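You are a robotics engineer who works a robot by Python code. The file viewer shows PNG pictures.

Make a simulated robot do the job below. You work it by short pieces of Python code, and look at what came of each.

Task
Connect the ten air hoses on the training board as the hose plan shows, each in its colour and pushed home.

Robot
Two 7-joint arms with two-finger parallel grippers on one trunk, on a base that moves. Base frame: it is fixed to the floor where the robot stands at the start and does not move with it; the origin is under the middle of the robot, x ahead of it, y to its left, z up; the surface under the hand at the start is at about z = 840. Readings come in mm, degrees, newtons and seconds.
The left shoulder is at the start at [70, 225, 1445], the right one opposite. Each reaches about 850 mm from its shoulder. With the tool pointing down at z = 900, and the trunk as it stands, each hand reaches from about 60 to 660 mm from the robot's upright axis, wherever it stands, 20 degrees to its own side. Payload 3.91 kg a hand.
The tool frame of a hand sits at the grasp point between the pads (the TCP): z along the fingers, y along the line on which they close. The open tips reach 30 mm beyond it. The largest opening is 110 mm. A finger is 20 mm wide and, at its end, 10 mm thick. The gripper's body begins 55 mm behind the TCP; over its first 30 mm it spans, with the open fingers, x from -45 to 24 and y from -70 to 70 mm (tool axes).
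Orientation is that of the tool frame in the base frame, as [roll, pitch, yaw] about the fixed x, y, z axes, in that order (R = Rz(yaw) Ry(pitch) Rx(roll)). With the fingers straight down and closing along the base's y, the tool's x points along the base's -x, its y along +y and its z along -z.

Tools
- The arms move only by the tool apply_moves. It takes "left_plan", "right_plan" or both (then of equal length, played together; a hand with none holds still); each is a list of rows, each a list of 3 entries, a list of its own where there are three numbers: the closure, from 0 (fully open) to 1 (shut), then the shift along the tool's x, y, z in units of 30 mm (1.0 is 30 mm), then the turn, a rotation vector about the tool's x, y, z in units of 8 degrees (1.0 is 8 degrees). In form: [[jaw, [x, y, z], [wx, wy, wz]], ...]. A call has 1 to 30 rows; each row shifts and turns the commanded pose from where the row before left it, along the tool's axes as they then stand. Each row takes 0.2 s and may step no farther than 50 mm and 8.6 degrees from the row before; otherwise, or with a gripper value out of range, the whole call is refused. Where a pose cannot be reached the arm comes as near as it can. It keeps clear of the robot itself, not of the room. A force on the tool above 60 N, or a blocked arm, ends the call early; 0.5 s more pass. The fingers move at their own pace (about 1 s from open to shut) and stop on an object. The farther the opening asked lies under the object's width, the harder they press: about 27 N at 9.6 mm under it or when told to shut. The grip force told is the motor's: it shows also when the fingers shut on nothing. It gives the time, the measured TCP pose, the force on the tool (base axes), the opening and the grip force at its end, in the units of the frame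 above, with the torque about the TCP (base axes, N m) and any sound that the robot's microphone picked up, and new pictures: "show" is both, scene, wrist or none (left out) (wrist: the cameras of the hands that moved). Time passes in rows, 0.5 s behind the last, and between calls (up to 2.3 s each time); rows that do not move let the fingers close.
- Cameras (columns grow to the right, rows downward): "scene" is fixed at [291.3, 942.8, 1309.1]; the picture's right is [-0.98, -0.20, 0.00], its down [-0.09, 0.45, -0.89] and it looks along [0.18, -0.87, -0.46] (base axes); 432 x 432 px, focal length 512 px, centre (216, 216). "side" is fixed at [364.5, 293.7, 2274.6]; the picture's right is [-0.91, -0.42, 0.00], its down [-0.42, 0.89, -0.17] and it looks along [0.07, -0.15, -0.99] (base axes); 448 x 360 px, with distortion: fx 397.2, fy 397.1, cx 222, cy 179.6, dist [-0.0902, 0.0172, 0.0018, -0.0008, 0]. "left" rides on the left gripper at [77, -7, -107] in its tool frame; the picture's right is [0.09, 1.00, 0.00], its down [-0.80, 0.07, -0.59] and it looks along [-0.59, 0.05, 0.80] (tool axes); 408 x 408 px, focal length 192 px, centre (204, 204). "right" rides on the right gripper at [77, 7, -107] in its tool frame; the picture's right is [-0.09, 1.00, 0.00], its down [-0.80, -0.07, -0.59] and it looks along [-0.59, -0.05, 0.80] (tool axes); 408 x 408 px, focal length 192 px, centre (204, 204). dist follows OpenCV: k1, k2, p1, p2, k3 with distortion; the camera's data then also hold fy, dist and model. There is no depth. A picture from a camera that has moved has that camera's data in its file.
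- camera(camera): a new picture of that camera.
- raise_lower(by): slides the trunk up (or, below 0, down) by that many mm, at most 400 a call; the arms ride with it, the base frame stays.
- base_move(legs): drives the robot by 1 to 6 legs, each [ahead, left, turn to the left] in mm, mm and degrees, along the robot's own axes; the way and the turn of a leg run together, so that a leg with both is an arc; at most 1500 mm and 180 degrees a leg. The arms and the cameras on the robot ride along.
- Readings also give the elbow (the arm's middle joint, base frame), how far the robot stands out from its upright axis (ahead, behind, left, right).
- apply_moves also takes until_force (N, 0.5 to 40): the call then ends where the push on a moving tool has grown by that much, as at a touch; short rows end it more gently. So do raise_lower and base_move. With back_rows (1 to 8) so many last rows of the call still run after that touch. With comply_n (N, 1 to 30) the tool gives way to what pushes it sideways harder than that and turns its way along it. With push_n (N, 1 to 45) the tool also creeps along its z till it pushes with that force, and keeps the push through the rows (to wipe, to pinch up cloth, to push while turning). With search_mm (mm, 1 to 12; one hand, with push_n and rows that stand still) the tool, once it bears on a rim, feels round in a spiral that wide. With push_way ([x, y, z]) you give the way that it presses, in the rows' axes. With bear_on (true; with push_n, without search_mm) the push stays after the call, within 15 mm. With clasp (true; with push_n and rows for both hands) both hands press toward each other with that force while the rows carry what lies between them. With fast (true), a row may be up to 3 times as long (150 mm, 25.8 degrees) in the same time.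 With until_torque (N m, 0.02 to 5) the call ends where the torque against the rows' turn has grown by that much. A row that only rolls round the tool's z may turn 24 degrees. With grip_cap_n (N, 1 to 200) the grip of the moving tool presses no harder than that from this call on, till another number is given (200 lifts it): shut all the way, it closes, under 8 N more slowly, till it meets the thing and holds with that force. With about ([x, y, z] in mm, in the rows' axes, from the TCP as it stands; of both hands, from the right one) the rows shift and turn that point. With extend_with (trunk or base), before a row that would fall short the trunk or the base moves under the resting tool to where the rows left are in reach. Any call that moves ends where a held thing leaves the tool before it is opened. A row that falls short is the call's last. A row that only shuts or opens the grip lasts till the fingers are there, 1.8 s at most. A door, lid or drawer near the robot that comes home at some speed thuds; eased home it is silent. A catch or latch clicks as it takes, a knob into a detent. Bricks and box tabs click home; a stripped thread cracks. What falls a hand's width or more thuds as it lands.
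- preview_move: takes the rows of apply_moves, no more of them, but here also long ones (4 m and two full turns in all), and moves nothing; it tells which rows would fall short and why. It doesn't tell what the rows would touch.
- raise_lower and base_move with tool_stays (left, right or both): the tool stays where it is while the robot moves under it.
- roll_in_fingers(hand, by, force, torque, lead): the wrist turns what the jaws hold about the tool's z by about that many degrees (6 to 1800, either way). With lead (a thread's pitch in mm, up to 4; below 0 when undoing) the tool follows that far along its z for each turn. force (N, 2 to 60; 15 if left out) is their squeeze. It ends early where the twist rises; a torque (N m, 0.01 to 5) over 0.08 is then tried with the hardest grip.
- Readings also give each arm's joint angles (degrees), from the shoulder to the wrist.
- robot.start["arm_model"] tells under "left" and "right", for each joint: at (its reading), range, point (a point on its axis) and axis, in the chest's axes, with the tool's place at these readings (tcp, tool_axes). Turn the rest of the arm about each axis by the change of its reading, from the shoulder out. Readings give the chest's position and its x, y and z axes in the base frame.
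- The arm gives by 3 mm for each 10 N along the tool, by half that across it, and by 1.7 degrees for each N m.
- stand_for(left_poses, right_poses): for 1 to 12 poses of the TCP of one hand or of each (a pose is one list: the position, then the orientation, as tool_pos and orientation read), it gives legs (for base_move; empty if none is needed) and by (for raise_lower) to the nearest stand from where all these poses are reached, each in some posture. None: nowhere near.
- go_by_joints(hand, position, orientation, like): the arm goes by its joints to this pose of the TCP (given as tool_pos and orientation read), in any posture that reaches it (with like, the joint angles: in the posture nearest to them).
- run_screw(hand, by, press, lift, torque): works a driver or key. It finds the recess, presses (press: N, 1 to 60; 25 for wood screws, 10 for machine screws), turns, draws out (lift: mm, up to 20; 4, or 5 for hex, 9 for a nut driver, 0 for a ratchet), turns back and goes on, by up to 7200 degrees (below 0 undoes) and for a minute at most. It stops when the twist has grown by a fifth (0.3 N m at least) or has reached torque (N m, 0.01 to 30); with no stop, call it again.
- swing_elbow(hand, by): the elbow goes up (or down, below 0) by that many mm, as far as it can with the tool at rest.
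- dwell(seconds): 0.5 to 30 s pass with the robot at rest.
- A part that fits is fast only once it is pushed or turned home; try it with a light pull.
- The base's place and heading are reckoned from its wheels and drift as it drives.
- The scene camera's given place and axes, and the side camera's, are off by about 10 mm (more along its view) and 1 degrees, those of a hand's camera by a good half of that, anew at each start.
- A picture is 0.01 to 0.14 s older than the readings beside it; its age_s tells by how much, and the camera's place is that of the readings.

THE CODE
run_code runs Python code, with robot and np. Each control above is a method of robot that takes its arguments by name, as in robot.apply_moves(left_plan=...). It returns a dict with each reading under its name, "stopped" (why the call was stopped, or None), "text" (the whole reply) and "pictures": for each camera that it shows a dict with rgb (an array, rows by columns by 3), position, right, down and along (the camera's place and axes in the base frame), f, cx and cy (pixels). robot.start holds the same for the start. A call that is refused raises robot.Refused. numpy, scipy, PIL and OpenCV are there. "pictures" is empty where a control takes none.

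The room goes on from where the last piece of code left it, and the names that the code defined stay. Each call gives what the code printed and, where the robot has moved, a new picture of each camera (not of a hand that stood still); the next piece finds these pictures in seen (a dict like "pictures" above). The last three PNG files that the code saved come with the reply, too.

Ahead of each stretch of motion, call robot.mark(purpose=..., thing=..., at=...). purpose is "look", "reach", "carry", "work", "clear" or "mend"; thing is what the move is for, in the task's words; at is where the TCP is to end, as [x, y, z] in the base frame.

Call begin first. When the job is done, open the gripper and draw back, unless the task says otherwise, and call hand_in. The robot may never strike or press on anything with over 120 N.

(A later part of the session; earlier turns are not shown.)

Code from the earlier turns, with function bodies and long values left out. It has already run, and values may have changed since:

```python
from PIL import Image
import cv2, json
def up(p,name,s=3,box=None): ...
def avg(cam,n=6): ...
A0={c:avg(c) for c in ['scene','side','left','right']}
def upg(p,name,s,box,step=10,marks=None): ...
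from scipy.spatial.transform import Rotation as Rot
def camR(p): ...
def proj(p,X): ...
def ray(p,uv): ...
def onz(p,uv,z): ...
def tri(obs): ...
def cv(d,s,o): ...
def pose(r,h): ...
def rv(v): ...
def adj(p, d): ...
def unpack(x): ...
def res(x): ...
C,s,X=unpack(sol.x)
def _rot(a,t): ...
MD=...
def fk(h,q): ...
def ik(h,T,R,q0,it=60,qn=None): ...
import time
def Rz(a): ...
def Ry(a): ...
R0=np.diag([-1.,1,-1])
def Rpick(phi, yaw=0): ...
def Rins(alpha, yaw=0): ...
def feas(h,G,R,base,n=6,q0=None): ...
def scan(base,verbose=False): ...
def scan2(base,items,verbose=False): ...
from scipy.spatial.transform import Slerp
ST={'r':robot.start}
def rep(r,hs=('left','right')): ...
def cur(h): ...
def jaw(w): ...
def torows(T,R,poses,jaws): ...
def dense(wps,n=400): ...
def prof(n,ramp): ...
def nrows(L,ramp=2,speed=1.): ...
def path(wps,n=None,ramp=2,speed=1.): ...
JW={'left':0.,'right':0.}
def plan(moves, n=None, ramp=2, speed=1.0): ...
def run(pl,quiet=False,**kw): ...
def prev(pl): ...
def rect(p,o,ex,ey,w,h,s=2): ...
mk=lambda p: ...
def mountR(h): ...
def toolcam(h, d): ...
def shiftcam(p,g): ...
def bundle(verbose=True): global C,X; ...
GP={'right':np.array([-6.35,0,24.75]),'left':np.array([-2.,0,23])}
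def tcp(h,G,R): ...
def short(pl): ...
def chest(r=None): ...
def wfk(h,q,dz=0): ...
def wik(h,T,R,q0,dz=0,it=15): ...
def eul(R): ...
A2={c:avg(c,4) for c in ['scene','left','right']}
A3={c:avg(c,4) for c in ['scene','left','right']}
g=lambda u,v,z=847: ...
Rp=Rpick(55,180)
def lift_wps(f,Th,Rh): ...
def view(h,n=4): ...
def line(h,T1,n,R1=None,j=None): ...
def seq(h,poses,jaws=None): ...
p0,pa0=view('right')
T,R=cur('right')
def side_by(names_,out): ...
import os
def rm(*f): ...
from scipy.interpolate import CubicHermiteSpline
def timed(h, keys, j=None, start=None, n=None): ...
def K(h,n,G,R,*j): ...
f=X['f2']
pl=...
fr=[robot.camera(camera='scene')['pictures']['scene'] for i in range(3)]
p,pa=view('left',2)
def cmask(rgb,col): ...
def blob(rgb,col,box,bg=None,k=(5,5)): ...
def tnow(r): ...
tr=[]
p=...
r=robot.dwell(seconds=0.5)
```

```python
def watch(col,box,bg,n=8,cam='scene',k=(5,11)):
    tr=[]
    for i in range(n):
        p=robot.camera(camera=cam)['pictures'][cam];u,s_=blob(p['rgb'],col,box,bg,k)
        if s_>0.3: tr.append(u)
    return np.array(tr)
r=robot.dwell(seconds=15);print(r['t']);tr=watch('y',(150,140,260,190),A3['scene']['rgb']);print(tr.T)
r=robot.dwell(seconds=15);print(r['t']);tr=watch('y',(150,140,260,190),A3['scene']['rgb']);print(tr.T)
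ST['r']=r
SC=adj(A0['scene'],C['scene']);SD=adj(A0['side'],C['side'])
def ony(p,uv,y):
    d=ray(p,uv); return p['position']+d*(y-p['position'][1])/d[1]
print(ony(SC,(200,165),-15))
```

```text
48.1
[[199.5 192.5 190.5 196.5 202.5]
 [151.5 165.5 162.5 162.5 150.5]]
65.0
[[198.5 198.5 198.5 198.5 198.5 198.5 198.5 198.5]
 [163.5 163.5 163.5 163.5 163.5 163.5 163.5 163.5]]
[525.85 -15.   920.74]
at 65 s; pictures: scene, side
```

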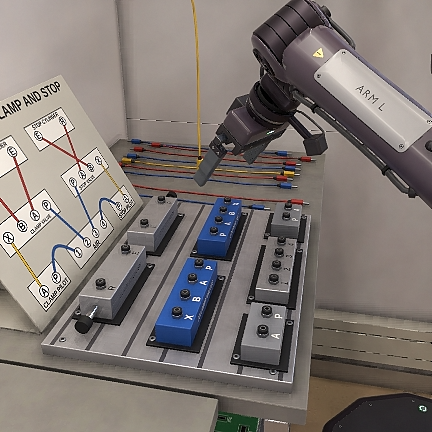

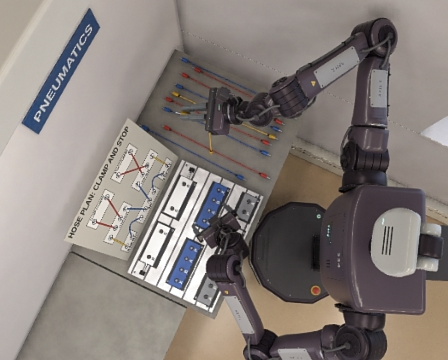

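```python
ps_=avg('scene',3);pd_=avg('side',3);p,pa=view('left')
upg(ps_,'t1.png',12,(180,135,220,185));upg(pd_,'t2.png',12,(190,120,230,170));upg(p,'t3.png',12,(95,145,145,195));side_by(['t1.png','t2.png','t3.png'],'a.png');rm('t1.png','t2.png','t3.png')
upg(ps_,'b.png',4,(120,0,280,200))
p2,pa2=view('right');upg(p2,'c.png',10,(165,145,240,235))
```

```text
at 65 s; pictures: a.png, b.png, c.png
```

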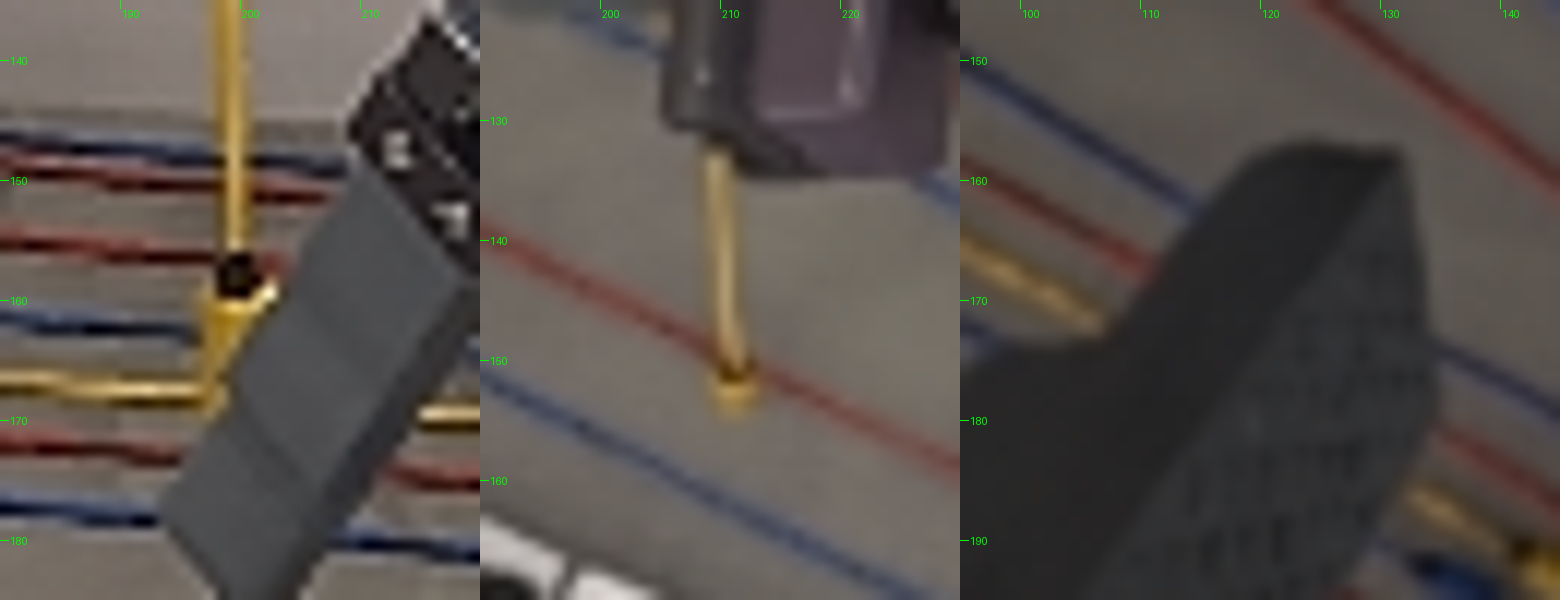

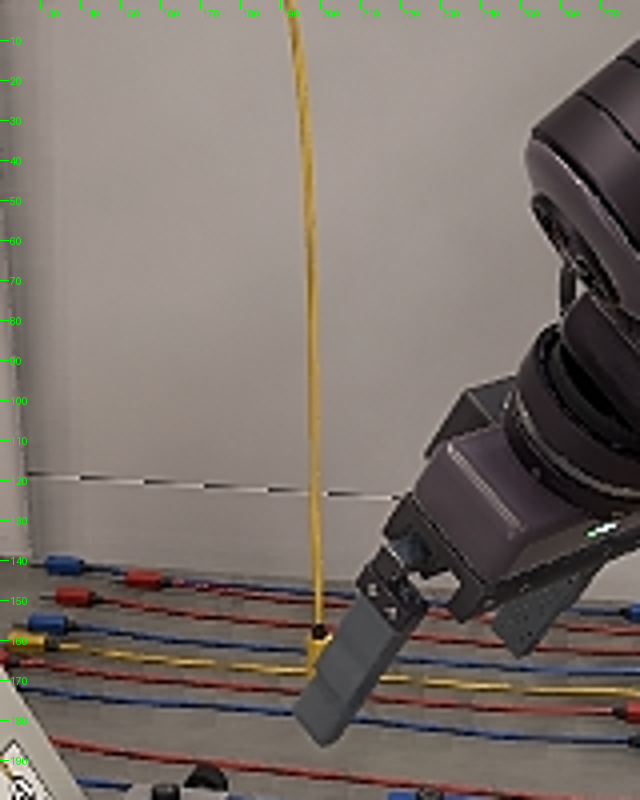

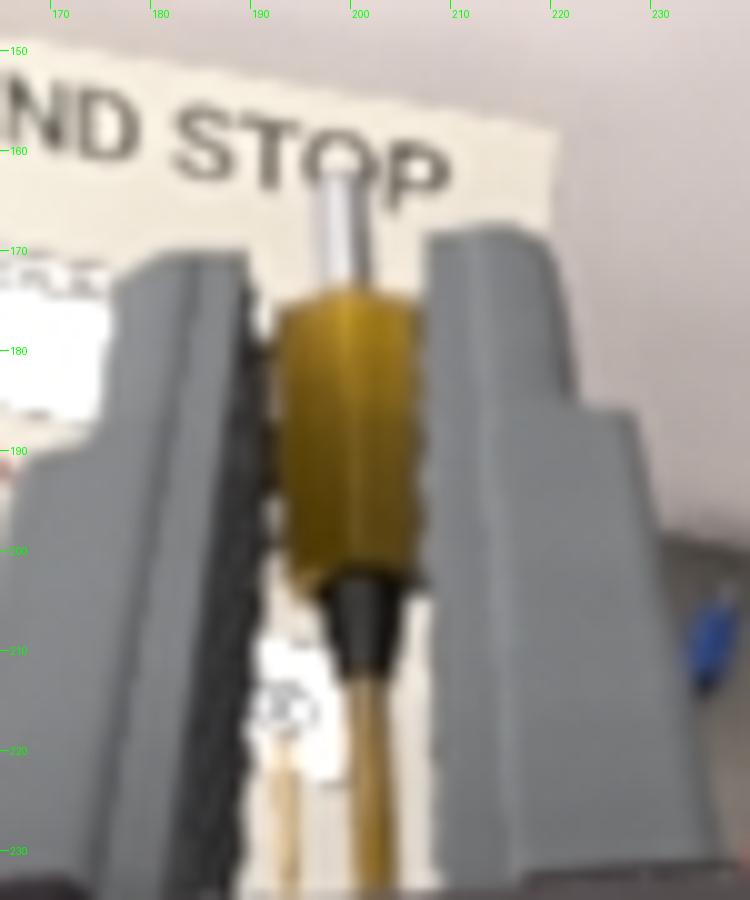

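```python
Hb=tri([(SC,(199.7,157.6)),(SD,(211.2,150.8))]);print(Hb,proj(SC,Hb),proj(SD,Hb))
Hc=Hb-[0,0,15.5];print(Hc,proj(SC,Hc),proj(SD,Hc))
def ldir(psi): return np.array([np.cos(np.radians(psi)),np.sin(np.radians(psi)),0])
psiL=-42;Rg=Rins(35,psiL)
pl=timed('left',[K('left',4,Hc-ldir(psiL)*120+[0,0,45],Rins(35,-37)),K('left',9,Hc-ldir(psiL)*32,Rg)],j=jaw(40))
print(short(pl))
robot.mark(purpose='reach',thing='yellow hose',at=list(tcp('left',Hc,Rg)))
r=run(pl)
ps_=avg('scene',3);p,pa=view('left')
upg(ps_,'t1.png',10,(170,115,250,195),marks=proj(SC,[Hb,Hc]));upg(p,'t3.png',10,(165,145,245,225),marks=proj(pa,[Hb,Hc]));side_by(['t1.png','t3.png'],'a.png');rm('t1.png','t3.png')
```

```text
[526.65 -18.44 935.69] [[199.91 157.61]] [[211.08 150.77]]
[526.65 -18.44 920.19] [[200.01 164.62]] [[211.13 151.86]]
(9, 'every row is in reach')
t 68.0 stopped None chest [-26.6, 112.1, 1314.7]
left pos=[491.2, 10.4, 938.8] orient=[179.8, 35.0, 137.8] force=[0.0, 0.4, -0.3] torque=[0.0, 0.01, 0.02] width=40.4 force=0.0 joint =[51.6, -11.1, -73.9, 64.1, -45.3, -39.2, 66.3] elbow=[200.4, 354.0, 1136.7]
  | left joints allow a turn about the tool's z of: [160.0, -40.0]
at 68 s; pictures: scene, left, side, a.png
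```

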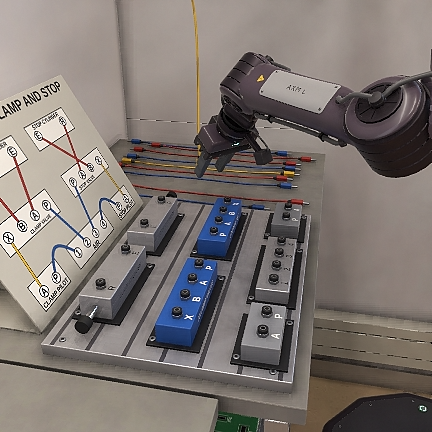

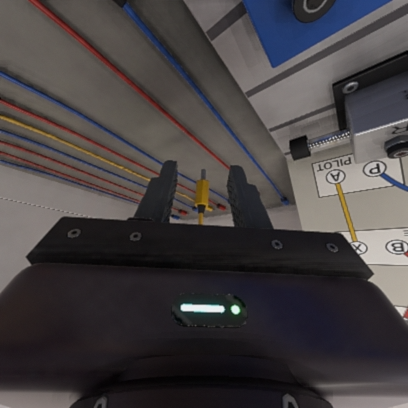

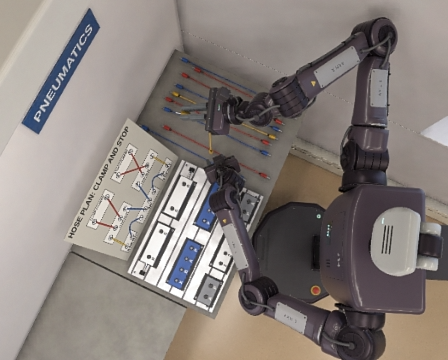

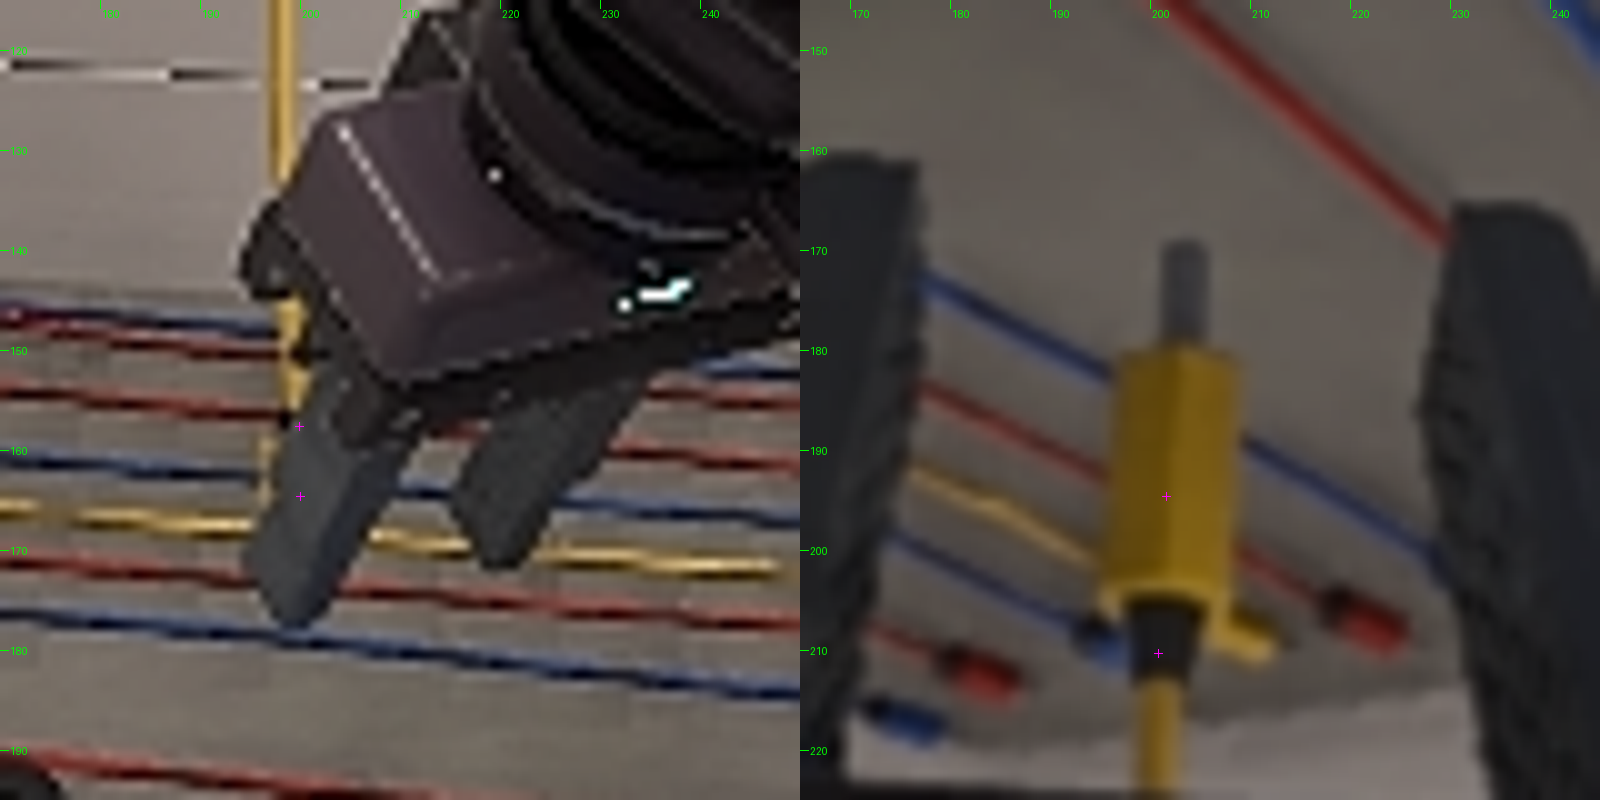

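```python
def onaxis(p,uv,G,ax=np.array([0,0,1.])):
    d=ray(p,uv);A=np.stack([ax,-d],1);s_=np.linalg.lstsq(A,p['position']-G,rcond=None)[0];return s_[0]
Hb2=tri([(SC,(199.7,157.6)),(SD,(211.2,150.8)),(pa,(201.1,209.5)),(pa,(201.1,209.5))]);print(Hb2)
Hc=Hb2-[0,0,15.5]
for nm,uv in dict(tip=(203.6,169.2),front=(203,179.6),back_near=(201.6,203),bootend=(200.9,212.7)).items(): print(nm,onaxis(pa,uv,Hc))
print('center',onaxis(pa,(202,193.3),Hc))
Hc=Hc+[0,0,onaxis(pa,(202,193.3),Hc)]
pl=timed('left',[K('left',4,Hc,Rg)],j=jaw(26));pl['left_plan']+=[[1.0,[0,0,0],[0,0,0]]]
r=run(pl)
ps_=avg('scene',3);p,pa=view('left')
upg(ps_,'t1.png',10,(170,115,250,195),marks=proj(SC,[Hb,Hc]));upg(p,'t3.png',10,(165,145,245,225),marks=proj(pa,[Hb,Hc]));side_by(['t1.png','t3.png'],'a.png');rm('t1.png','t3.png')
```

```text
[526.75 -18.43 935.11]
tip -26.42135127294325
front -15.105671038525976
back_near 8.881834750869553
bootend 18.276284391529888
center -0.8142290387976213
t 70.5 stopped None chest [-26.4, 111.8, 1314.3]
left pos=[514.9, -6.0, 935.7] orient=[-179.7, 35.2, 138.1] force=[0.4, -0.2, -0.8] torque=[0.0, 0.02, -0.04] width=12.7 force=26.8 joint =[56.8, -16.8, -78.3, 53.5, -43.3, -31.8, 68.3] elbow=[219.6, 330.3, 1162.8]
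  | left joints allow a turn about the tool's z of: [90.0, 0.0]
at 71 s; pictures: scene, left, side, a.png
```

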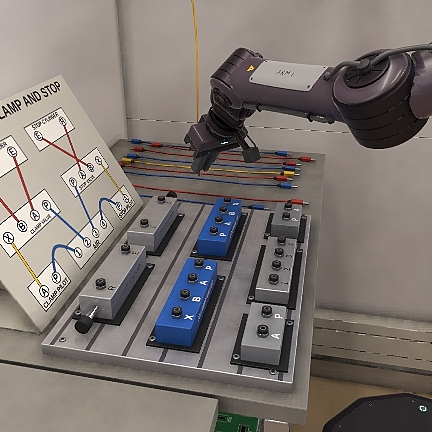

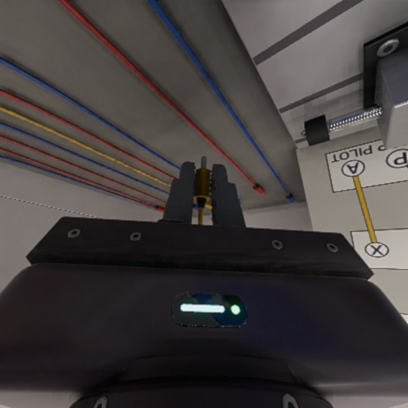

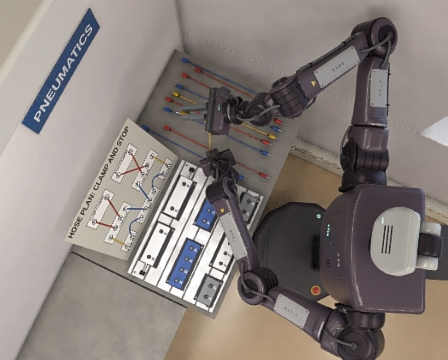

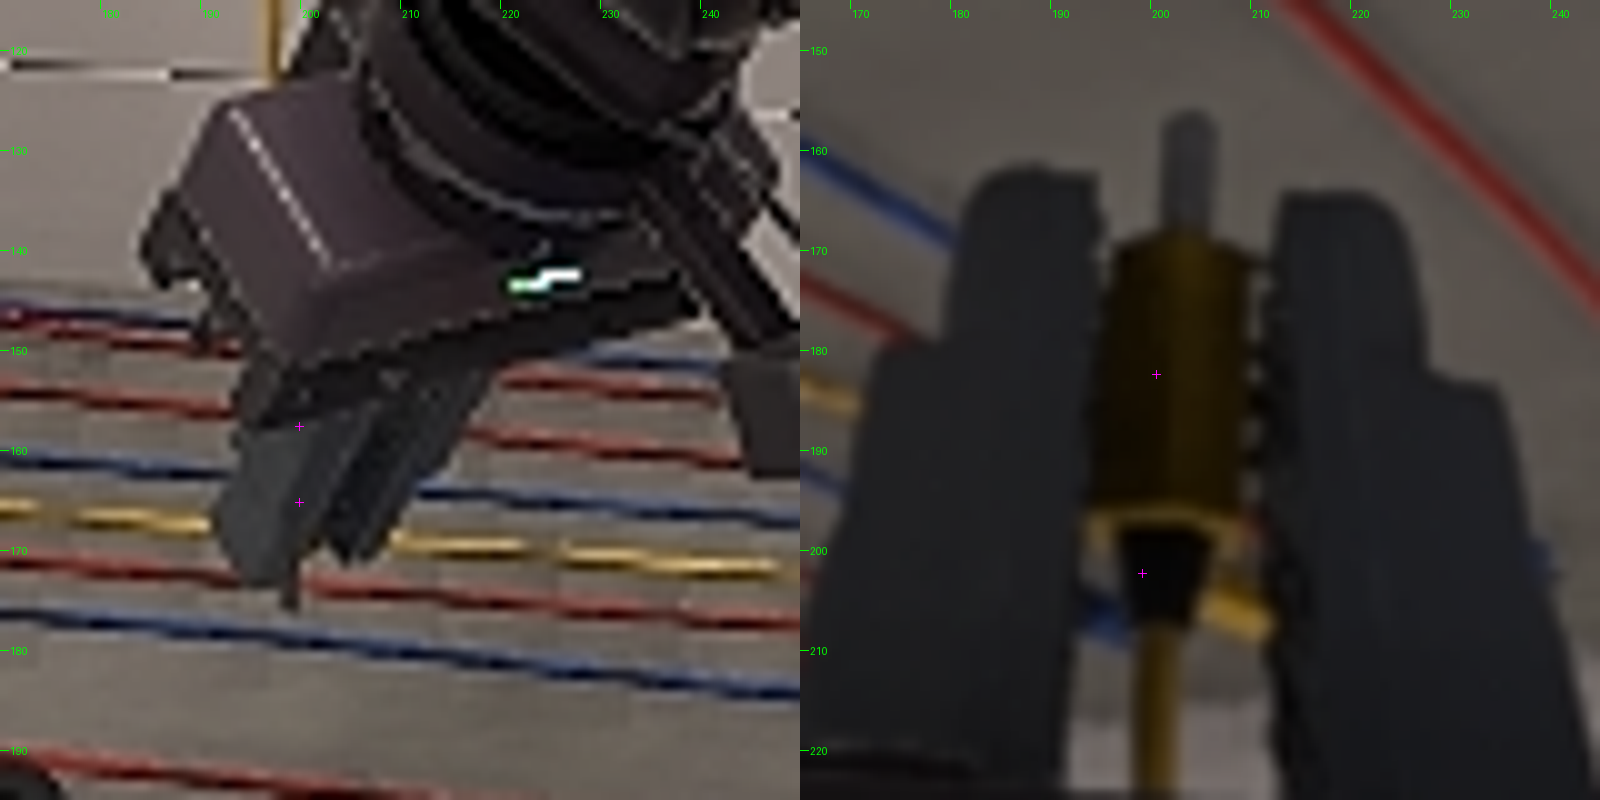

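```python
def sim(h,q0,rows,W=np.ones(7),T0=None,g=None):
    c,B=chest();q=np.array(q0,float);t,r,_,_=fk(h,q);rg=MD[h]['rg'];out=[]
    for row in rows:
        t=t+r@(np.array(row[1])*30);r=r@rv(np.array(row[2])*8)
        for it in range(6):
            tt,rr,pts,axs=fk(h,q);e=np.concatenate([t-tt,200*Rot.from_matrix(r@rr.T).as_rotvec()])
            if np.linalg.norm(e)<0.05:break
            J=np.vstack([np.cross(axs,tt-pts).T,200*axs.T]);free=np.ones(7)
            for k in range(3):
                Jf=J*free*W;dq=np.degrees(W*(Jf.T@np.linalg.solve(Jf@Jf.T+30*np.eye(6),e)))
                bad=((q<=rg[:,0]+1e-6)&(dq<0))|((q>=rg[:,1]-1e-6)&(dq>0))
                if not bad.any():break
                free[bad]=0
            q=np.clip(q+dq,rg[:,0],rg[:,1])
        out.append((q.copy(),np.linalg.norm(e),pts@B.T+c))
    return out
q0=[29.2,46.8,-49.4,64.8,0.7,-27.8,-106.1]
t,R_,_=wfk('right',q0)
plx=timed('right',[K('right',2,f+[-6,0,40],Rp),K('right',9,[625,f[1],1125],Rpick(60,182)),K('right',18,[600,f[1]+10,1255],Rpick(63,188)),K('right',29,[590,0,1295],Rpick(65,198))],start=(t,R_))
o=sim('right',q0,plx['right_plan']);print(o[-1][0],'true [5.6,106.9,16.6,132.1,-50.7,-22.1,-43.5]', [x[2][3][1].round() for x in o])
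q0=[42.6,17.5,-50.7,107.3,-78.7,-49.0,93.6];t,R_,_=wfk('left',q0)
plx=timed('left',[K('left',4,Hc-ldir(psiL)*120+[0,0,45],Rins(35,-37)),K('left',9,Hc-ldir(psiL)*32,Rg)],start=(t,R_))
o=sim('left',q0,plx['left_plan']);print(o[-1][0],'true [51.6,-11.1,-73.9,64.1,-45.3,-39.2,66.3]')
```

```text
[  4.97 107.87  16.3  131.23 -49.46 -21.39 -43.5 ] true [5.6,106.9,16.6,132.1,-50.7,-22.1,-43.5] [np.float64(-241.0), np.float64(-253.0), np.float64(-270.0), np.float64(-292.0), np.float64(-313.0), np.float64(-332.0), np.float64(-345.0), np.float64(-352.0), np.float64(-354.0), np.float64(-356.0), np.float64(-356.0), np.float64(-357.0), np.float64(-358.0), np.float64(-358.0), np.float64(-358.0), np.float64(-359.0), np.float64(-359.0), np.float64(-359.0), np.float64(-359.0), np.float64(-359.0), np.float64(-359.0), np.float64(-357.0), np.float64(-355.0), np.float64(-352.0), np.float64(-349.0), np.float64(-345.0), np.float64(-343.0), np.float64(-341.0), np.float64(-341.0)]
[ 49.42 -11.09 -71.21  63.38 -44.67 -40.38  62.41] true [51.6,-11.1,-73.9,64.1,-45.3,-39.2,66.3]
at 71 s; pictures: none, as the robot has not moved
```

```python
def slp(Ra,Rb,u): return Slerp([0,1],Rot.from_matrix([Ra,Rb]))(u).as_matrix()
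def integ(h,rows,start=None):
    T,R=start or cur(h);out=[]
    for r in rows: T=T+R@(np.array(r[1])*30);R=R@rv(np.array(r[2])*8);out.append((T,R))
    return out
AX={h:np.array([np.sin(np.radians(35)),0,np.cos(np.radians(35))]) for h in('left','right')}
def check(pl,every=3,q0=None,start=None):
    res={}
    for k,rows in pl.items():
        h=k[:-5];o=sim(h,(q0 or {}).get(h,ST['r'][h+'_joint angles']),rows);res[h]=o;rg=MD[h]['rg']
        Q=np.array([x[0] for x in o]);mg=np.minimum(Q-rg[:,0],rg[:,1]-Q)
        print(h,'end q',Q[-1].round(),'min margin',mg.min(0).round(),'err',round(max(x[1] for x in o),1),'elbow y min',round(min(x[2][3][1] for x in o)),'z min',round(min(x[2][3][2] for x in o)),'end elbow',o[-1][2][3].round())
    if len(pl)==2:
        a=integ('left',pl['left_plan'],(start or {}).get('left'));b=integ('right',pl['right_plan'],(start or {}).get('right'))
        e=lambda h,T,R:T+R@(GP[h]-AX[h]*40)
        print('hose span (of 325)',[round(np.linalg.norm(e('left',*x)-e('right',*y))) for x,y in zip(a,b)][::2])
    return res
print(ST['r']['stands out'],ST['r']['robot x, y, heading'])
pr2=adj(A2['right'],C['right']);print('wall corner',tri([(SD,(546/3,91/3)),(SC,(381/3,354/3))]),tri([(SD,(546/3,91/3)),(SC,(381/3,354/3)),(pr2,(1570/4,537/4))]))
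Ra=cur('right')[1];Ri=Rins(35,75);G=X['CV_X']
pl=timed('right',[K('right',8,[560,90,1235],slp(Ra,Ri,.33)),K('right',16,[500,260,1110],slp(Ra,Ri,.72)),K('right',23,[455,415,1010],Ri),K('right',27,G+[0,0,48],Ri)])
pl.update(timed('left',[K('left',4,[505,20,990],Rins(35,-40)),K('left',9,[450,200,1020],Rins(35,-25)),K('left',17,[385,470,1010],Rins(35,-5)),K('left',25,[335,620,985],Rins(35,5))],n=27))
o=check(pl);print(short(pl))
```

```text
[557.0, 265.0, 290.0, 591.0] [-30.4, 112.1, 19.8]
wall corner [ 841.38 -425.86  882.64] [ 840.39 -425.85  881.47]
right end q [-66. 147.  72. 107. -58.   5. 131.] min margin [ 0.  0. 72. 12. 16. 94. 41.] err 191.3 elbow y min -332 z min 1403 end elbow [ 392. -141. 1403.]
left end q [ 21.  84. -36. 112. -42. -14.  91.] min margin [87.  8. 70. 25.  7. 68. 68.] err 0.0 elbow y min 336 z min 1144 end elbow [-112.  636. 1280.]
hose span (of 325) [315, 264, 230, 210, 209, 208, 209, 213, 215, 211, 211, 219, 224, 220]
(27, 'right hand would fall short: row 16, 17, 18, 19, 20, 21, 22, 23, 24, 25, 26 (row 16: joint 1, 2 at its end (1 is at the shoulder); short by 27.0 mm and 6.0 degrees; the last pose is in reach with the trunk moved by -100.0 mm; with extend_with the robot looks for a place from which the rows are in reach)')
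at 71 s; pictures: scene, side
```

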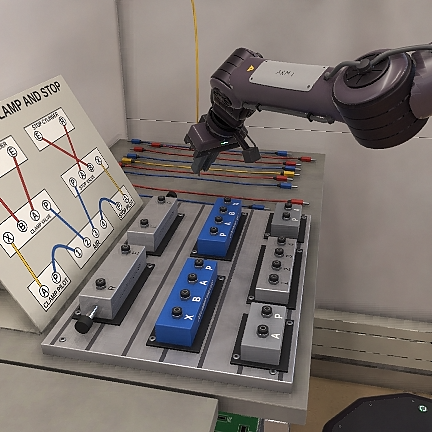

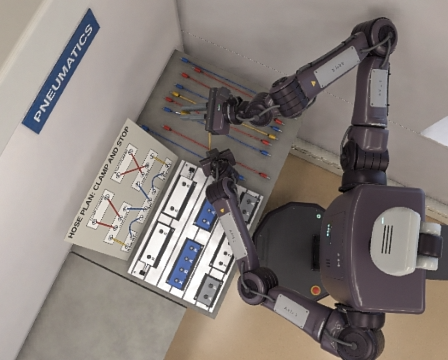

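```python
def skew(a): return np.array([[0,-a[2],a[1]],[a[2],0,-a[0]],[-a[1],a[0],0]])
for h in MD:
    MD[h]['K']=np.array([skew(a) for a in MD[h]['ax']]);MD[h]['K2']=MD[h]['K']@MD[h]['K']
def bfk(h,Q):
    m=MD[h];N=len(Q);R=np.tile(np.eye(3),(N,1,1));t=np.zeros((N,3));pts=np.zeros((N,7,3));axs=np.zeros((N,7,3));th=np.radians(Q-m['at'])
    for i in range(7):
        pts[:,i]=R@m['pt'][i]+t;axs[:,i]=R@m['ax'][i]
        Ri=np.eye(3)+np.sin(th[:,i])[:,None,None]*m['K'][i]+(1-np.cos(th[:,i]))[:,None,None]*m['K2'][i]
        R=R@Ri;t=pts[:,i]-R@m['pt'][i]
    return R@m['tcp']+t,R@m['R'],pts,axs
def bsim(h,Q0,Ts,Rs,its=2,dz=0):
    # Ts (N,n,3), Rs (N,n,3,3) in the base frame
    c,B=chest();c=c+[0,0,dz];Tc=(Ts-c)@B;Rc=B.T@Rs;Q=np.array(Q0,float)*np.ones((len(Ts),7));rg=MD[h]['rg'];oq=[];op=[];oe=[]
    for k in range(Ts.shape[1]):
        for it in range(its):
            t,r,pts,axs=bfk(h,Q);E=Rc[:,k]@r.transpose(0,2,1)
            w=0.5*np.stack([E[:,2,1]-E[:,1,2],E[:,0,2]-E[:,2,0],E[:,1,0]-E[:,0,1]],1)
            e=np.concatenate([Tc[:,k]-t,200*w],1);J=np.concatenate([np.cross(axs,t[:,None]-pts),200*axs],2)
            dq=np.degrees((J@np.linalg.solve(J.transpose(0,2,1)@J+30*np.eye(6),e[...,None]))[...,0])
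            Q=Q+np.clip(dq,-30,30)
        oq.append(Q.copy());op.append(pts@B.T+c);oe.append(np.linalg.norm(e,axis=1))
    return np.stack(oq,1),np.stack(op,1),np.stack(oe,1)
def bez(P_,u):
    # P_ (N,k,d) control points
    from scipy.special import comb
    k=P_.shape[1]-1;Bm=np.stack([comb(k,i)*u**i*(1-u)**(k-i) for i in range(k+1)],1);return np.einsum('nk,Nkd->Nnd',Bm,P_)
def bR(a):  # a[...,0:3] = yaw, pitch, roll (about the plug's axis)
    sh=a.shape[:-1];M=Rot.from_euler('ZYX',a.reshape(-1,3)*[1,1,0],degrees=True).as_matrix()@R0
    M=M@Rot.from_rotvec(np.radians(a.reshape(-1,3)[:,2:3])*AX['right']).as_matrix();return M.reshape(*sh,3,3)
def qcost(h,Q,P_,E,m=15):
    rg=MD[h]['rg'];mg=np.minimum(Q-rg[:,0],rg[:,1]-Q)
    c=(np.clip(m-mg,0,None)**2).sum(2).max(1)+0.1*(np.clip(m-mg,0,None)**2).sum(2).mean(1)+np.clip(E-8,0,None).max(1)**2*0.1
    c+=0.002*(np.diff(Q,axis=1)**2).sum((1,2))*Q.shape[1]/20
    if h=='right': c+=(np.clip(-300-P_[:,:,3,1],0,None)**2).max(1)*0.05
    return c
def cem(cost,mu,sd,N=200,it=12,seed=0):
    g=np.random.default_rng(seed);mu=np.array(mu,float);sd=np.array(sd,float);best=(1e18,mu)
    for i in range(it):
        Z=mu+sd*g.standard_normal((N,len(mu)));Z[0]=best[1];c=cost(Z);o=np.argsort(c)[:N//8]
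        if c[o[0]]<best[0]: best=(c[o[0]],Z[o[0]].copy())
        mu=Z[o].mean(0);sd=0.6*Z[o].std(0)+0.45*sd
    return best
# how the direct carry ends, for several elbow heights at the start
T,R=cur('right');qn=np.array(ST['r']['right_joint angles'])
def swing(h,q,steps,d=3):
    t,r,_,_=fk(h,q);out=[];prevn=None
    for i in range(abs(steps)):
        _,_,pts,axs=fk(h,q);J=np.vstack([np.cross(axs,t-pts).T,200*axs.T]);nv=np.linalg.svd(J)[2][-1]
        if prevn is None:
            if (fk(h,q+nv)[2][3][2]-pts[3][2])*np.sign(steps)<0: nv=-nv
        elif nv@prevn<0: nv=-nv
        prevn=nv;q,e,_=ik(h,t,r,q+d*nv,it=3);out.append(q)
    return out
ps=integ('right',pl['right_plan']);Ts=np.array([p[0] for p in ps])[None];Rs=np.array([p[1] for p in ps])[None]
for q in swing('right',qn,-60,4)[5::6]:
    Q,P_,E=bsim('right',q,Ts,Rs);rg=MD['right']['rg']
    print(q.round(),wfk('right',q)[2][3].round(),'->',Q[0,-1].round(),P_[0,-1,3].round(),np.minimum(Q[0]-rg[:,0],rg[:,1]-Q[0]).min(0).round())
```

```text
[ -8. 100.  34. 132. -58. -24. -46.] [ 235. -345. 1374.] -> [-90. 174.  65.  78. -32.  -7. 108.] [ 399.   11. 1303.] [-24. -27.  79.  13.  22.  92.  62.]
[-24.  97.  51. 131. -61. -25. -47.] [ 243. -345. 1358.] -> [-94. 172.  70.  78. -35.  -9. 103.] [ 400.    4. 1287.] [-28. -25.  74.  14.  15.  90.  65.]
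[-40.  96.  68. 131. -63. -26. -48.] [ 248. -343. 1347.] -> [-99. 171.  77.  77. -39. -12.  98.] [ 399.   -4. 1265.] [-33. -24.  67.  14.   7.  89.  70.]
[-56.  96.  86. 131. -65. -27. -48.] [ 252. -342. 1339.] -> [-105.  170.   85.   76.  -43.  -16.   91.] [ 395.  -12. 1237.] [-39. -23.  57.  14.  -1.  88.  76.]
[-66.  96.  96. 131. -65. -27. -48.] [ 254. -342. 1335.] -> [-108.  169.   91.   76.  -46.  -19.   87.] [ 390.  -15. 1220.] [-42. -22.  51.  14.  -5.  87.  79.]
[-66.  96.  96. 131. -65. -27. -48.] [ 254. -342. 1335.] -> [-108.  169.   91.   76.  -46.  -19.   87.] [ 390.  -15. 1220.] [-42. -22.  51.  14.  -5.  87.  79.]
[-66.  96.  96. 131. -65. -27. -48.] [ 254. -342. 1335.] -> [-108.  169.   91.   76.  -46.  -19.   87.] [ 390.  -15. 1220.] [-42. -22.  51.  14.  -5.  87.  79.]
[-66.  96.  96. 131. -65. -27. -48.] [ 254. -342. 1335.] -> [-108.  169.   91.   76.  -46.  -19.   87.] [ 390.  -15. 1220.] [-42. -22.  51.  14.  -5.  87.  79.]
[-66.  96.  96. 131. -65. -27. -48.] [ 254. -342. 1335.] -> [-108.  169.   91.   76.  -46.  -19.   87.] [ 390.  -15. 1220.] [-42. -22.  51.  14.  -5.  87.  79.]
[-66.  96.  96. 131. -65. -27. -48.] [ 254. -342. 1335.] -> [-108.  169.   91.   76.  -46.  -19.   87.] [ 390.  -15. 1220.] [-42. -22.  51.  14.  -5.  87.  79.]
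at 71 s; pictures: none, as the robot has not moved
```

```python
def state5(h,T=None,R=None):
    if T is None: T,R=cur(h)
    return T+R@GP[h]
def curve(h,Z,S0,S1,n=24):
    # S=(G,R); Z (N,k*6): offsets of the inner control points (mm; degrees about the base axes)
    N=len(Z);Z=Z.reshape(N,-1,6);k=Z.shape[1];u=np.linspace(0,1,n+1)
    Cp=np.concatenate([np.zeros((N,1,6)),Z,np.zeros((N,1,6))],1);D=bez(Cp,u)
    G=S0[0]+(S1[0]-S0[0])*u[:,None]+D[...,:3]
    Rb=Slerp([0,1],Rot.from_matrix([S0[1],S1[1]]))(u).as_matrix()
    Rs=Rot.from_rotvec(np.radians(D[...,3:]).reshape(-1,3)).as_matrix().reshape(N,n+1,3,3)@Rb
    return G-Rs@GP[h],Rs,G
def plen(Ts,Rs):
    dp=np.linalg.norm(np.diff(Ts,axis=1),axis=2);tr_=np.einsum('Nnij,Nnij->Nn',Rs[:,1:],Rs[:,:-1]);da=np.degrees(np.arccos(np.clip((tr_-1)/2,-1,1)))
    return np.sqrt((dp/48)**2+(da/8.3)**2).sum(1)
S0=(state5('right'),cur('right')[1]);S1=(X['CV_X']+[0,0,75],Rins(35,75))
def cost(Z):
    Ts,Rs,G=curve('right',Z,S0,S1);Q,P_,E=bsim('right',qn,Ts,Rs)
    c=qcost('right',Q,P_,E)+3*plen(Ts,Rs)+(np.clip(975-G[...,2],0,None)**2).max(1)*.1+(np.clip(G[...,0]-640,0,None)**2).max(1)*.1
    c+=0.02*np.clip(P_[:,-1,3,2]-1200,0,None)**2
    c+=(np.clip(-345-P_[:,:,3,1],0,None)**2).max(1)*1.0
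    return c
t0=time.time();b=cem(cost,np.zeros(12),[80,80,80,30,30,30]*2,N=160,it=14);print(b,time.time()-t0)
Ts,Rs,G=curve('right',b[1][None],S0,S1);Q,P_,E=bsim('right',qn,Ts,Rs)
for i in range(0,25,2): print(G[0,i].round(),Rs[0,i][:,2],(Rs[0,i]@AX['right']).round(2),Q[0,i].round(),P_[0,i,3].round())
```

```text
(np.float64(247.55482994469276), array([  45.91,  -46.39, -124.25,   68.27,   -0.97,   37.35,  -51.29,  -56.99,  -30.03,   46.1 ,   -1.64,  -17.25])) 2.0111420154571533
[ 589.    3. 1295.] [ 0.86  0.28 -0.42] [0.94 0.3  0.18] [  4. 109.  18. 132. -49. -22. -43.] [ 219. -339. 1415.]
[ 586.   28. 1242.] [ 0.8   0.45 -0.4 ] [0.95 0.27 0.15] [  3.  79.  16. 131. -50. -25. -49.] [ 235. -350. 1287.]
[ 578.   55. 1197.] [ 0.72  0.57 -0.38] [0.97 0.24 0.05] [ -2.  67.  14. 129. -44. -22. -47.] [ 220. -333. 1198.]
[ 566.   84. 1158.] [ 0.65  0.66 -0.38] [ 0.97  0.24 -0.08] [ -3.  59.   9. 127. -41. -20. -40.] [ 212. -318. 1163.]
[ 551.  114. 1127.] [ 0.59  0.71 -0.39] [ 0.94  0.24 -0.24] [ -1.  54.   3. 126. -41. -19. -32.] [ 210. -299. 1136.]
[ 535.  146. 1100.] [ 0.53  0.74 -0.41] [ 0.88  0.25 -0.4 ] [  2.  48.  -3. 124. -42. -21. -23.] [ 212. -278. 1113.]
[ 517.  181. 1077.] [ 0.48  0.75 -0.45] [ 0.8   0.25 -0.55] [  5.  42.  -9. 122. -45. -25. -12.] [ 218. -251. 1093.]
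[ 500.  217. 1058.] [ 0.43  0.75 -0.5 ] [ 0.69  0.24 -0.69] [  9.  36. -14. 120. -48. -31.  -2.] [ 225. -220. 1074.]
[ 483.  256. 1041.] [ 0.38  0.74 -0.56] [ 0.56  0.22 -0.8 ] [ 13.  29. -19. 116. -52. -38.   9.] [ 234. -181. 1059.]
[ 469.  297. 1025.] [ 0.33  0.71 -0.62] [ 0.42  0.18 -0.89] [ 18.  21. -24. 111. -55. -45.  20.] [ 243. -136. 1050.]
[ 458.  341. 1010.] [ 0.28  0.67 -0.68] [ 0.28  0.13 -0.95] [ 22.  12. -27. 103. -59. -52.  30.] [ 250.  -85. 1047.]
[451. 387. 993.] [ 0.22  0.62 -0.75] [ 0.13  0.07 -0.99] [ 27.   3. -29.  92. -61. -57.  37.] [ 257.  -30. 1055.]
[449. 436. 975.] [ 0.15  0.55 -0.82] [-0.  0. -1.] [ 34.  -6. -30.  76. -60. -61.  40.] [ 267.   26. 1078.]
at 71 s; pictures: none, as the robot has not moved
```

```python
def spheres(h,pts,T,R):
    # rough sphere model of forearm, wrist, gripper and camera
    L=[];lerp=lambda a,b,n:[a+(b-a)*u for u in np.linspace(0,1,n)]
    L+=[(p,62) for p in lerp(pts[2],pts[3],4)]+[(p,50) for p in lerp(pts[3],pts[4],6)]+[(pts[5],55),(pts[6],45)]
    loc=[((-8,y,-75),35) for y in(-40,0,40)]+[((0,0,-110),40),((82,0,-114),24),((50,0,-125),15)]+[((0,y,z),14) for y in(-15,15) for z in(-40,-15,5,20)]
    L+=[(T+R@np.array(a),r_) for a,r_ in loc]
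    return np.array([l[0] for l in L]),np.array([l[1] for l in L])
def gap(pl,o=None,start=None):
    n=len(next(iter(pl.values())));S={}
    for h in('left','right'):
        if h+'_plan' in pl:
            oo=(o or {}).get(h) or sim(h,ST['r'][h+'_joint angles'],pl[h+'_plan']);S[h]=[spheres(h,x[2],*p) for x,p in zip(oo,integ(h,pl[h+'_plan'],(start or {}).get(h)))]
        else: S[h]=[spheres(h,wfk(h,ST['r'][h+'_joint angles'])[2],*cur(h))]*n
    return [round((np.linalg.norm(a[0][:,None]-b[0][None],axis=2)-a[1][:,None]-b[1][None]).min()) for a,b in zip(S['left'],S['right'])]
def resamp(Ts,Rs,n,ramp=2,delay=0,total=None,tail=None):
    Ts=np.array(Ts);Q=Rot.from_matrix(Rs)
    c=np.concatenate([[0],np.cumsum(np.maximum(np.linalg.norm(np.diff(Ts,axis=0),axis=1)/48,np.degrees((Q[:-1].inv()*Q[1:]).magnitude())/8.3)+1e-9)])
    n=n or nrows(c[-1],ramp);v=prof(n,ramp);s_=np.minimum(np.cumsum(v)/v.sum()*c[-1],c[-1])
    ps=[(np.array([np.interp(x,c,Ts[:,k]) for k in range(3)]),r) for x,r in zip(s_,Slerp(c,Q)(s_).as_matrix())]
    ps=[(Ts[0],Rs[0])]*delay+ps
    if total: ps+=[ps[-1]]*(total-len(ps))
    return ps
Ts,Rs,G=curve('right',b[1][None],S0,S1,60)
Ts2=np.concatenate([Ts[0],Ts[0,-1]+np.outer(np.linspace(0,1,5)[1:],[0,0,-27])]);Rs2=np.concatenate([Rs[0],[Rs[0,-1]]*4])
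pl=seq('right',resamp(Ts2,Rs2,27,3))
pl.update(timed('left',[K('left',3,[512,15,975],Rins(35,-40)),K('left',8,[465,215,1010],Rins(35,-28)),K('left',15,[400,470,1005],Rins(35,-18)),K('left',23,[345,610,985],Rins(35,-15))],n=27))
o=check(pl);print(gap(pl,o));print(short(pl))
print([x[0].round() for x in o['left']][::4])
```

```text
right end q [ 32.  -5. -32.  75. -54. -59.  35.] min margin [ 63.  16. 115.  12.  23.  52. 122.] err 0.0 elbow y min -354 z min 1042 end elbow [ 261.   16. 1071.]
left end q [ 28.  80. -39. 104. -48.   0.  71.] min margin [94.  8. 70. 31. 13. 72. 78.] err 0.0 elbow y min 337 z min 1149 end elbow [-100.  637. 1267.]
hose span (of 325) [311, 251, 210, 211, 238, 276, 311, 330, 334, 330, 310, 266, 207, 206]
[143, 126, 109, 105, 115, 138, 167, 183, 203, 225, 245, 262, 277, 288, 293, 294, 294, 292, 288, 280, 268, 251, 222, 184, 156, 154, 155]
(27, 'every row is in reach')
[array([ 57., -15., -77.,  58., -46., -34.,  71.]), array([ 57.,   1., -67.,  83., -62., -43.,  86.]), array([ 51.,  28., -57., 106., -71., -39.,  93.]), array([ 43.,  52., -46., 113., -65., -26.,  86.]), array([ 35.,  69., -41., 111., -57., -13.,  78.]), array([ 29.,  78., -39., 106., -49.,  -2.,  72.]), array([ 28.,  80., -39., 104., -48.,   0.,  71.])]
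at 71 s; pictures: scene, side
```

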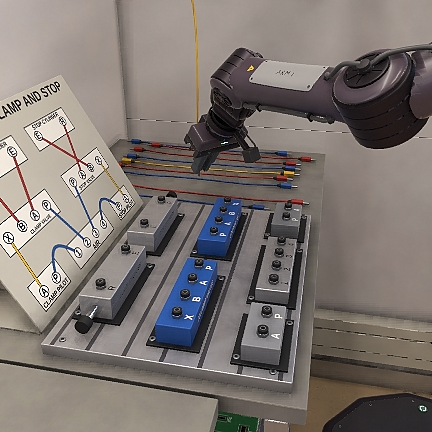

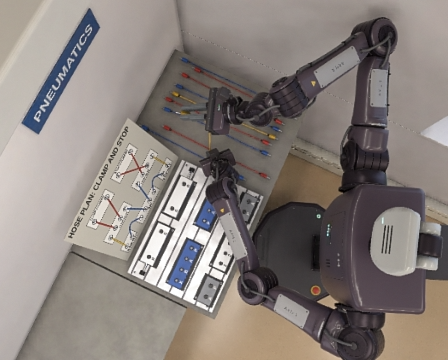

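```python
def cost(Z):
    Ts,Rs,G=curve('right',Z,S0,S1);Q,P_,E=bsim('right',qn,Ts,Rs)
    c=qcost('right',Q,P_,E)+3*plen(Ts,Rs)+(np.clip(975-G[...,2],0,None)**2).max(1)*.1+(np.clip(G[...,0]-640,0,None)**2).max(1)*.1
    c+=0.02*np.clip(P_[:,-1,3,2]-1200,0,None)**2
    c+=(np.clip(-338-P_[:,:,3,1],0,None)**2).max(1)*3.0
    return c
b=cem(cost,b[1],[40,40,40,20,20,20]*2,N=200,it=20);print(b)
Ts,Rs,G=curve('right',b[1][None],S0,S1,60)
Ts2=np.concatenate([Ts[0],Ts[0,-1]+np.outer(np.linspace(0,1,5)[1:],[0,0,-27])]);Rs2=np.concatenate([Rs[0],[Rs[0,-1]]*4])
psr=resamp(Ts2,Rs2,27,3);pl=seq('right',psr)
print([ (p[0]+p[1]@GP['right']).round() for p in psr[::3]])
pl.update(timed('left',[K('left',3,[515,10,965],Rins(35,-40)),K('left',8,[475,200,1005],Rins(35,-30)),K('left',15,[420,400,1005],Rins(35,-20)),K('left',25,[345,610,985],Rins(35,-12))],n=27))
o=check(pl);print(gap(pl,o));print(short(pl))
```

```text
(np.float64(377.7083351092925), array([177.55, -34.07, 221.64, 141.82, -96.06,  79.18, -62.71, -80.62, 107.61,  46.78,   8.79,  17.15]))
[array([ 591.,    5., 1297.]), array([ 606.,   20., 1310.]), array([ 620.,   46., 1324.]), array([ 620.,   86., 1324.]), array([ 584.,  149., 1285.]), array([ 536.,  210., 1223.]), array([ 495.,  268., 1156.]), array([ 462.,  336., 1079.]), array([449., 422., 989.])]
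right end q [ 34.  -3. -35.  75. -55. -57.  40.] min margin [ 74.  19. 112.  12.   6.  56.  82.] err 0.0 elbow y min -353 z min 1041 end elbow [ 273.   11. 1076.]
left end q [ 29.  81. -41. 106. -46.  -2.  74.] min margin [95.  8. 70. 30. 15. 73. 81.] err 0.0 elbow y min 335 z min 1151 end elbow [-101.  637. 1271.]
hose span (of 325) [319, 290, 285, 304, 331, 342, 333, 321, 313, 307, 292, 261, 215, 206]
[148, 141, 136, 142, 158, 186, 219, 249, 266, 275, 276, 271, 266, 263, 259, 248, 241, 236, 233, 229, 225, 218, 207, 193, 165, 150, 152]
(27, 'every row is in reach')
at 71 s; pictures: scene, side
```

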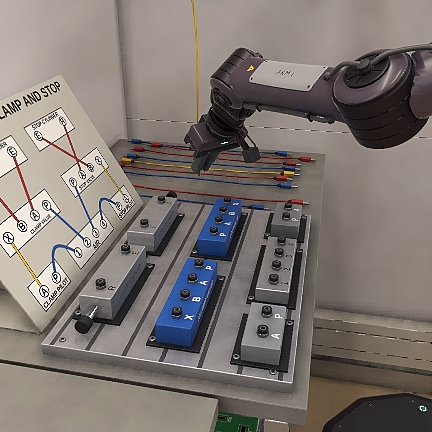

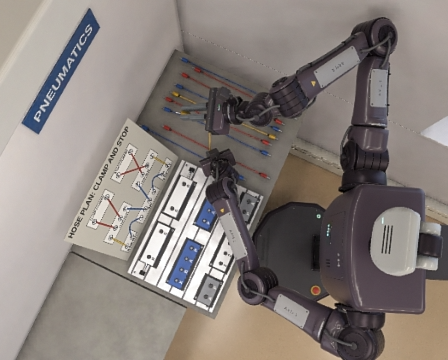

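```python
pd_=avg('side',3);upg(pd_,'a.png',8,(320,0,430,110),marks=proj(SD,[ST['r']['right_elbow']]+[[x,-426,1407] for x in range(100,350,20)]+[[x,-400,1407] for x in range(100,350,20)]))
for uv in [(546/3,91/3),(700/3,160/3),(900/3,250/3),(1140/3,353/3)]: print(onz(SD,uv,882))
for uv in [(381/3,354/3),(800/3,380/3),(1290/3,413/3)]: print(onz(SC,uv,882))
_,_,pts,axs=fk('right',qn);print(chest()[1]@axs[3])
```

```text
[ 839.56 -426.72  882.  ]
[ 616.7  -419.64  882.  ]
[ 335.53 -413.08  882.  ]
[   5.5  -415.89  882.  ]
[ 844.53 -428.19  882.  ]
[ 434.85 -430.24  882.  ]
[   4.61 -424.92  882.  ]
[-0.45  0.14  0.88]
at 71 s; pictures: a.png
```

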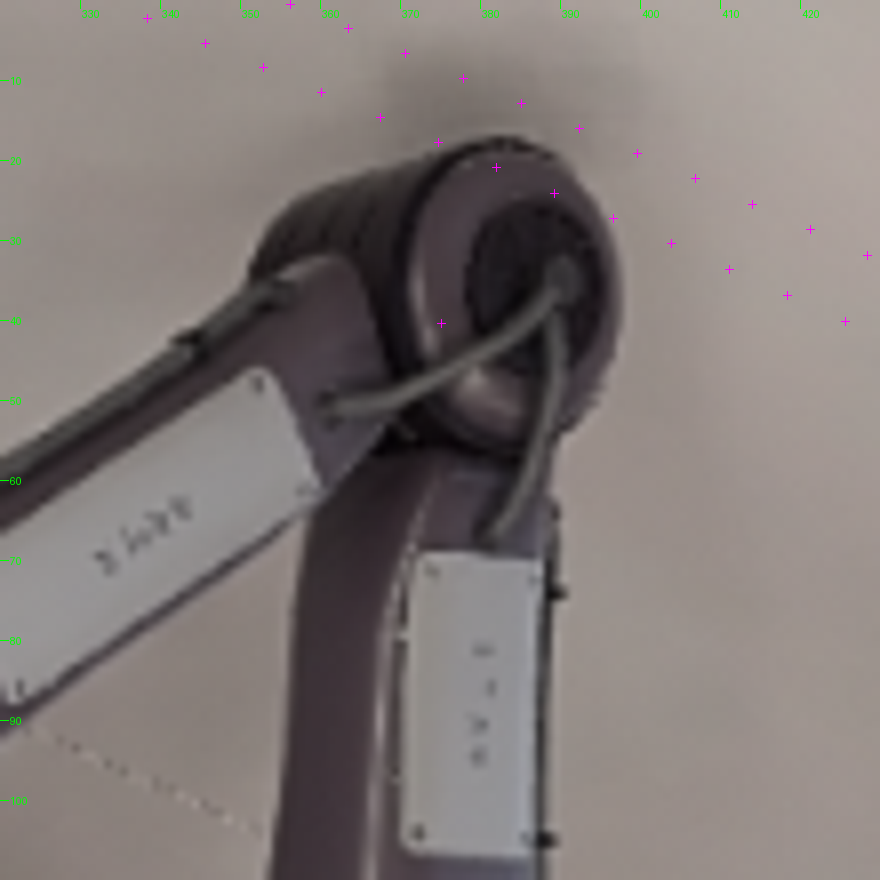

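```python
def elbow_y(P_):
    a=np.cross(P_[...,3,:]-P_[...,1,:],P_[...,4,:]-P_[...,3,:]);a/=np.linalg.norm(a,axis=-1,keepdims=True);ay=np.abs(a[...,1])
    return P_[...,3,1]-50*np.sqrt(1-ay**2)-55*ay
q0=[29.2,46.8,-49.4,64.8,0.7,-27.8,-106.1];t,R_,_=wfk('right',q0)
plx=timed('right',[K('right',2,f+[-6,0,40],Rp),K('right',9,[625,f[1],1125],Rpick(60,182)),K('right',18,[600,f[1]+10,1255],Rpick(63,188)),K('right',29,[590,0,1295],Rpick(65,198))],start=(t,R_))
print('lift',elbow_y(np.array([x[2] for x in sim('right',q0,plx['right_plan'])])).round())
def cost(Z):
    Ts,Rs,G=curve('right',Z,S0,S1,40);Q,P_,E=bsim('right',qn,Ts,Rs)
    c=qcost('right',Q,P_,E)+4*plen(Ts,Rs)+(np.clip(975-G[...,2],0,None)**2).max(1)*.1+(np.clip(G[...,0]-660,0,None)**2).max(1)*.1+(np.clip(G[...,2]-1300,0,None)**2).max(1)*.1
    c+=0.02*np.clip(P_[:,-1,3,2]-1200,0,None)**2
    c+=(np.clip(-400-elbow_y(P_),0,None)**2).max(1)*2.0
    return c
b1=np.array([45.91,-46.39,-124.25,68.27,-0.97,37.35,-51.29,-56.99,-30.03,46.1,-1.64,-17.25])
for z in (b1,cem(cost,b1,[60,60,60,25,25,25]*2,N=200,it=20)[1]):
    Ts,Rs,G=curve('right',z[None],S0,S1,40);Q,P_,E=bsim('right',qn,Ts,Rs);print(z,cost(z[None]),elbow_y(P_[0]).round()[:20],G[0,::5].round().tolist(),Q[0,-1].round())
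bz=z
```

```text
lift [-304. -316. -332. -353. -372. -388. -397. -403. -408. -410. -411. -412. -413. -413. -413. -413. -413. -414. -414. -412. -409. -410. -405. -405. -403. -402.
 -400. -399. -399.]
[  45.91  -46.39 -124.25   68.27   -0.97   37.35  -51.29  -56.99  -30.03   46.1    -1.64  -17.25] [477.89] [-398. -402. -405. -411. -409. -406. -402. -399. -395. -390. -386. -381. -376. -370. -364. -358. -352. -345. -338. -330.] [[589.0, 3.0, 1295.0], [582.0, 42.0, 1218.0], [566.0, 84.0, 1158.0], [543.0, 130.0, 1113.0], [517.0, 181.0, 1077.0], [491.0, 236.0, 1049.0], [469.0, 297.0, 1025.0], [454.0, 363.0, 1002.0], [449.0, 436.0, 975.0]] [ 34.  -7. -29.  76. -59. -62.  39.]
[ 196.29   -7.42 -161.26  127.25  -22.72   54.25   23.25   65.18   -2.72   49.98   15.79  -21.98] [286.04] [-398. -402. -401. -396. -385. -373. -360. -347. -334. -321. -310. -299. -289. -279. -271. -263. -255. -248. -241. -234.] [[589.0, 3.0, 1295.0], [629.0, 58.0, 1209.0], [640.0, 117.0, 1147.0], [629.0, 179.0, 1104.0], [601.0, 241.0, 1074.0], [564.0, 300.0, 1052.0], [522.0, 354.0, 1032.0], [482.0, 400.0, 1008.0], [449.0, 436.0, 975.0]] [ 31.  -9. -26.  76. -57. -65.  33.]
at 71 s; pictures: none, as the robot has not moved
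```

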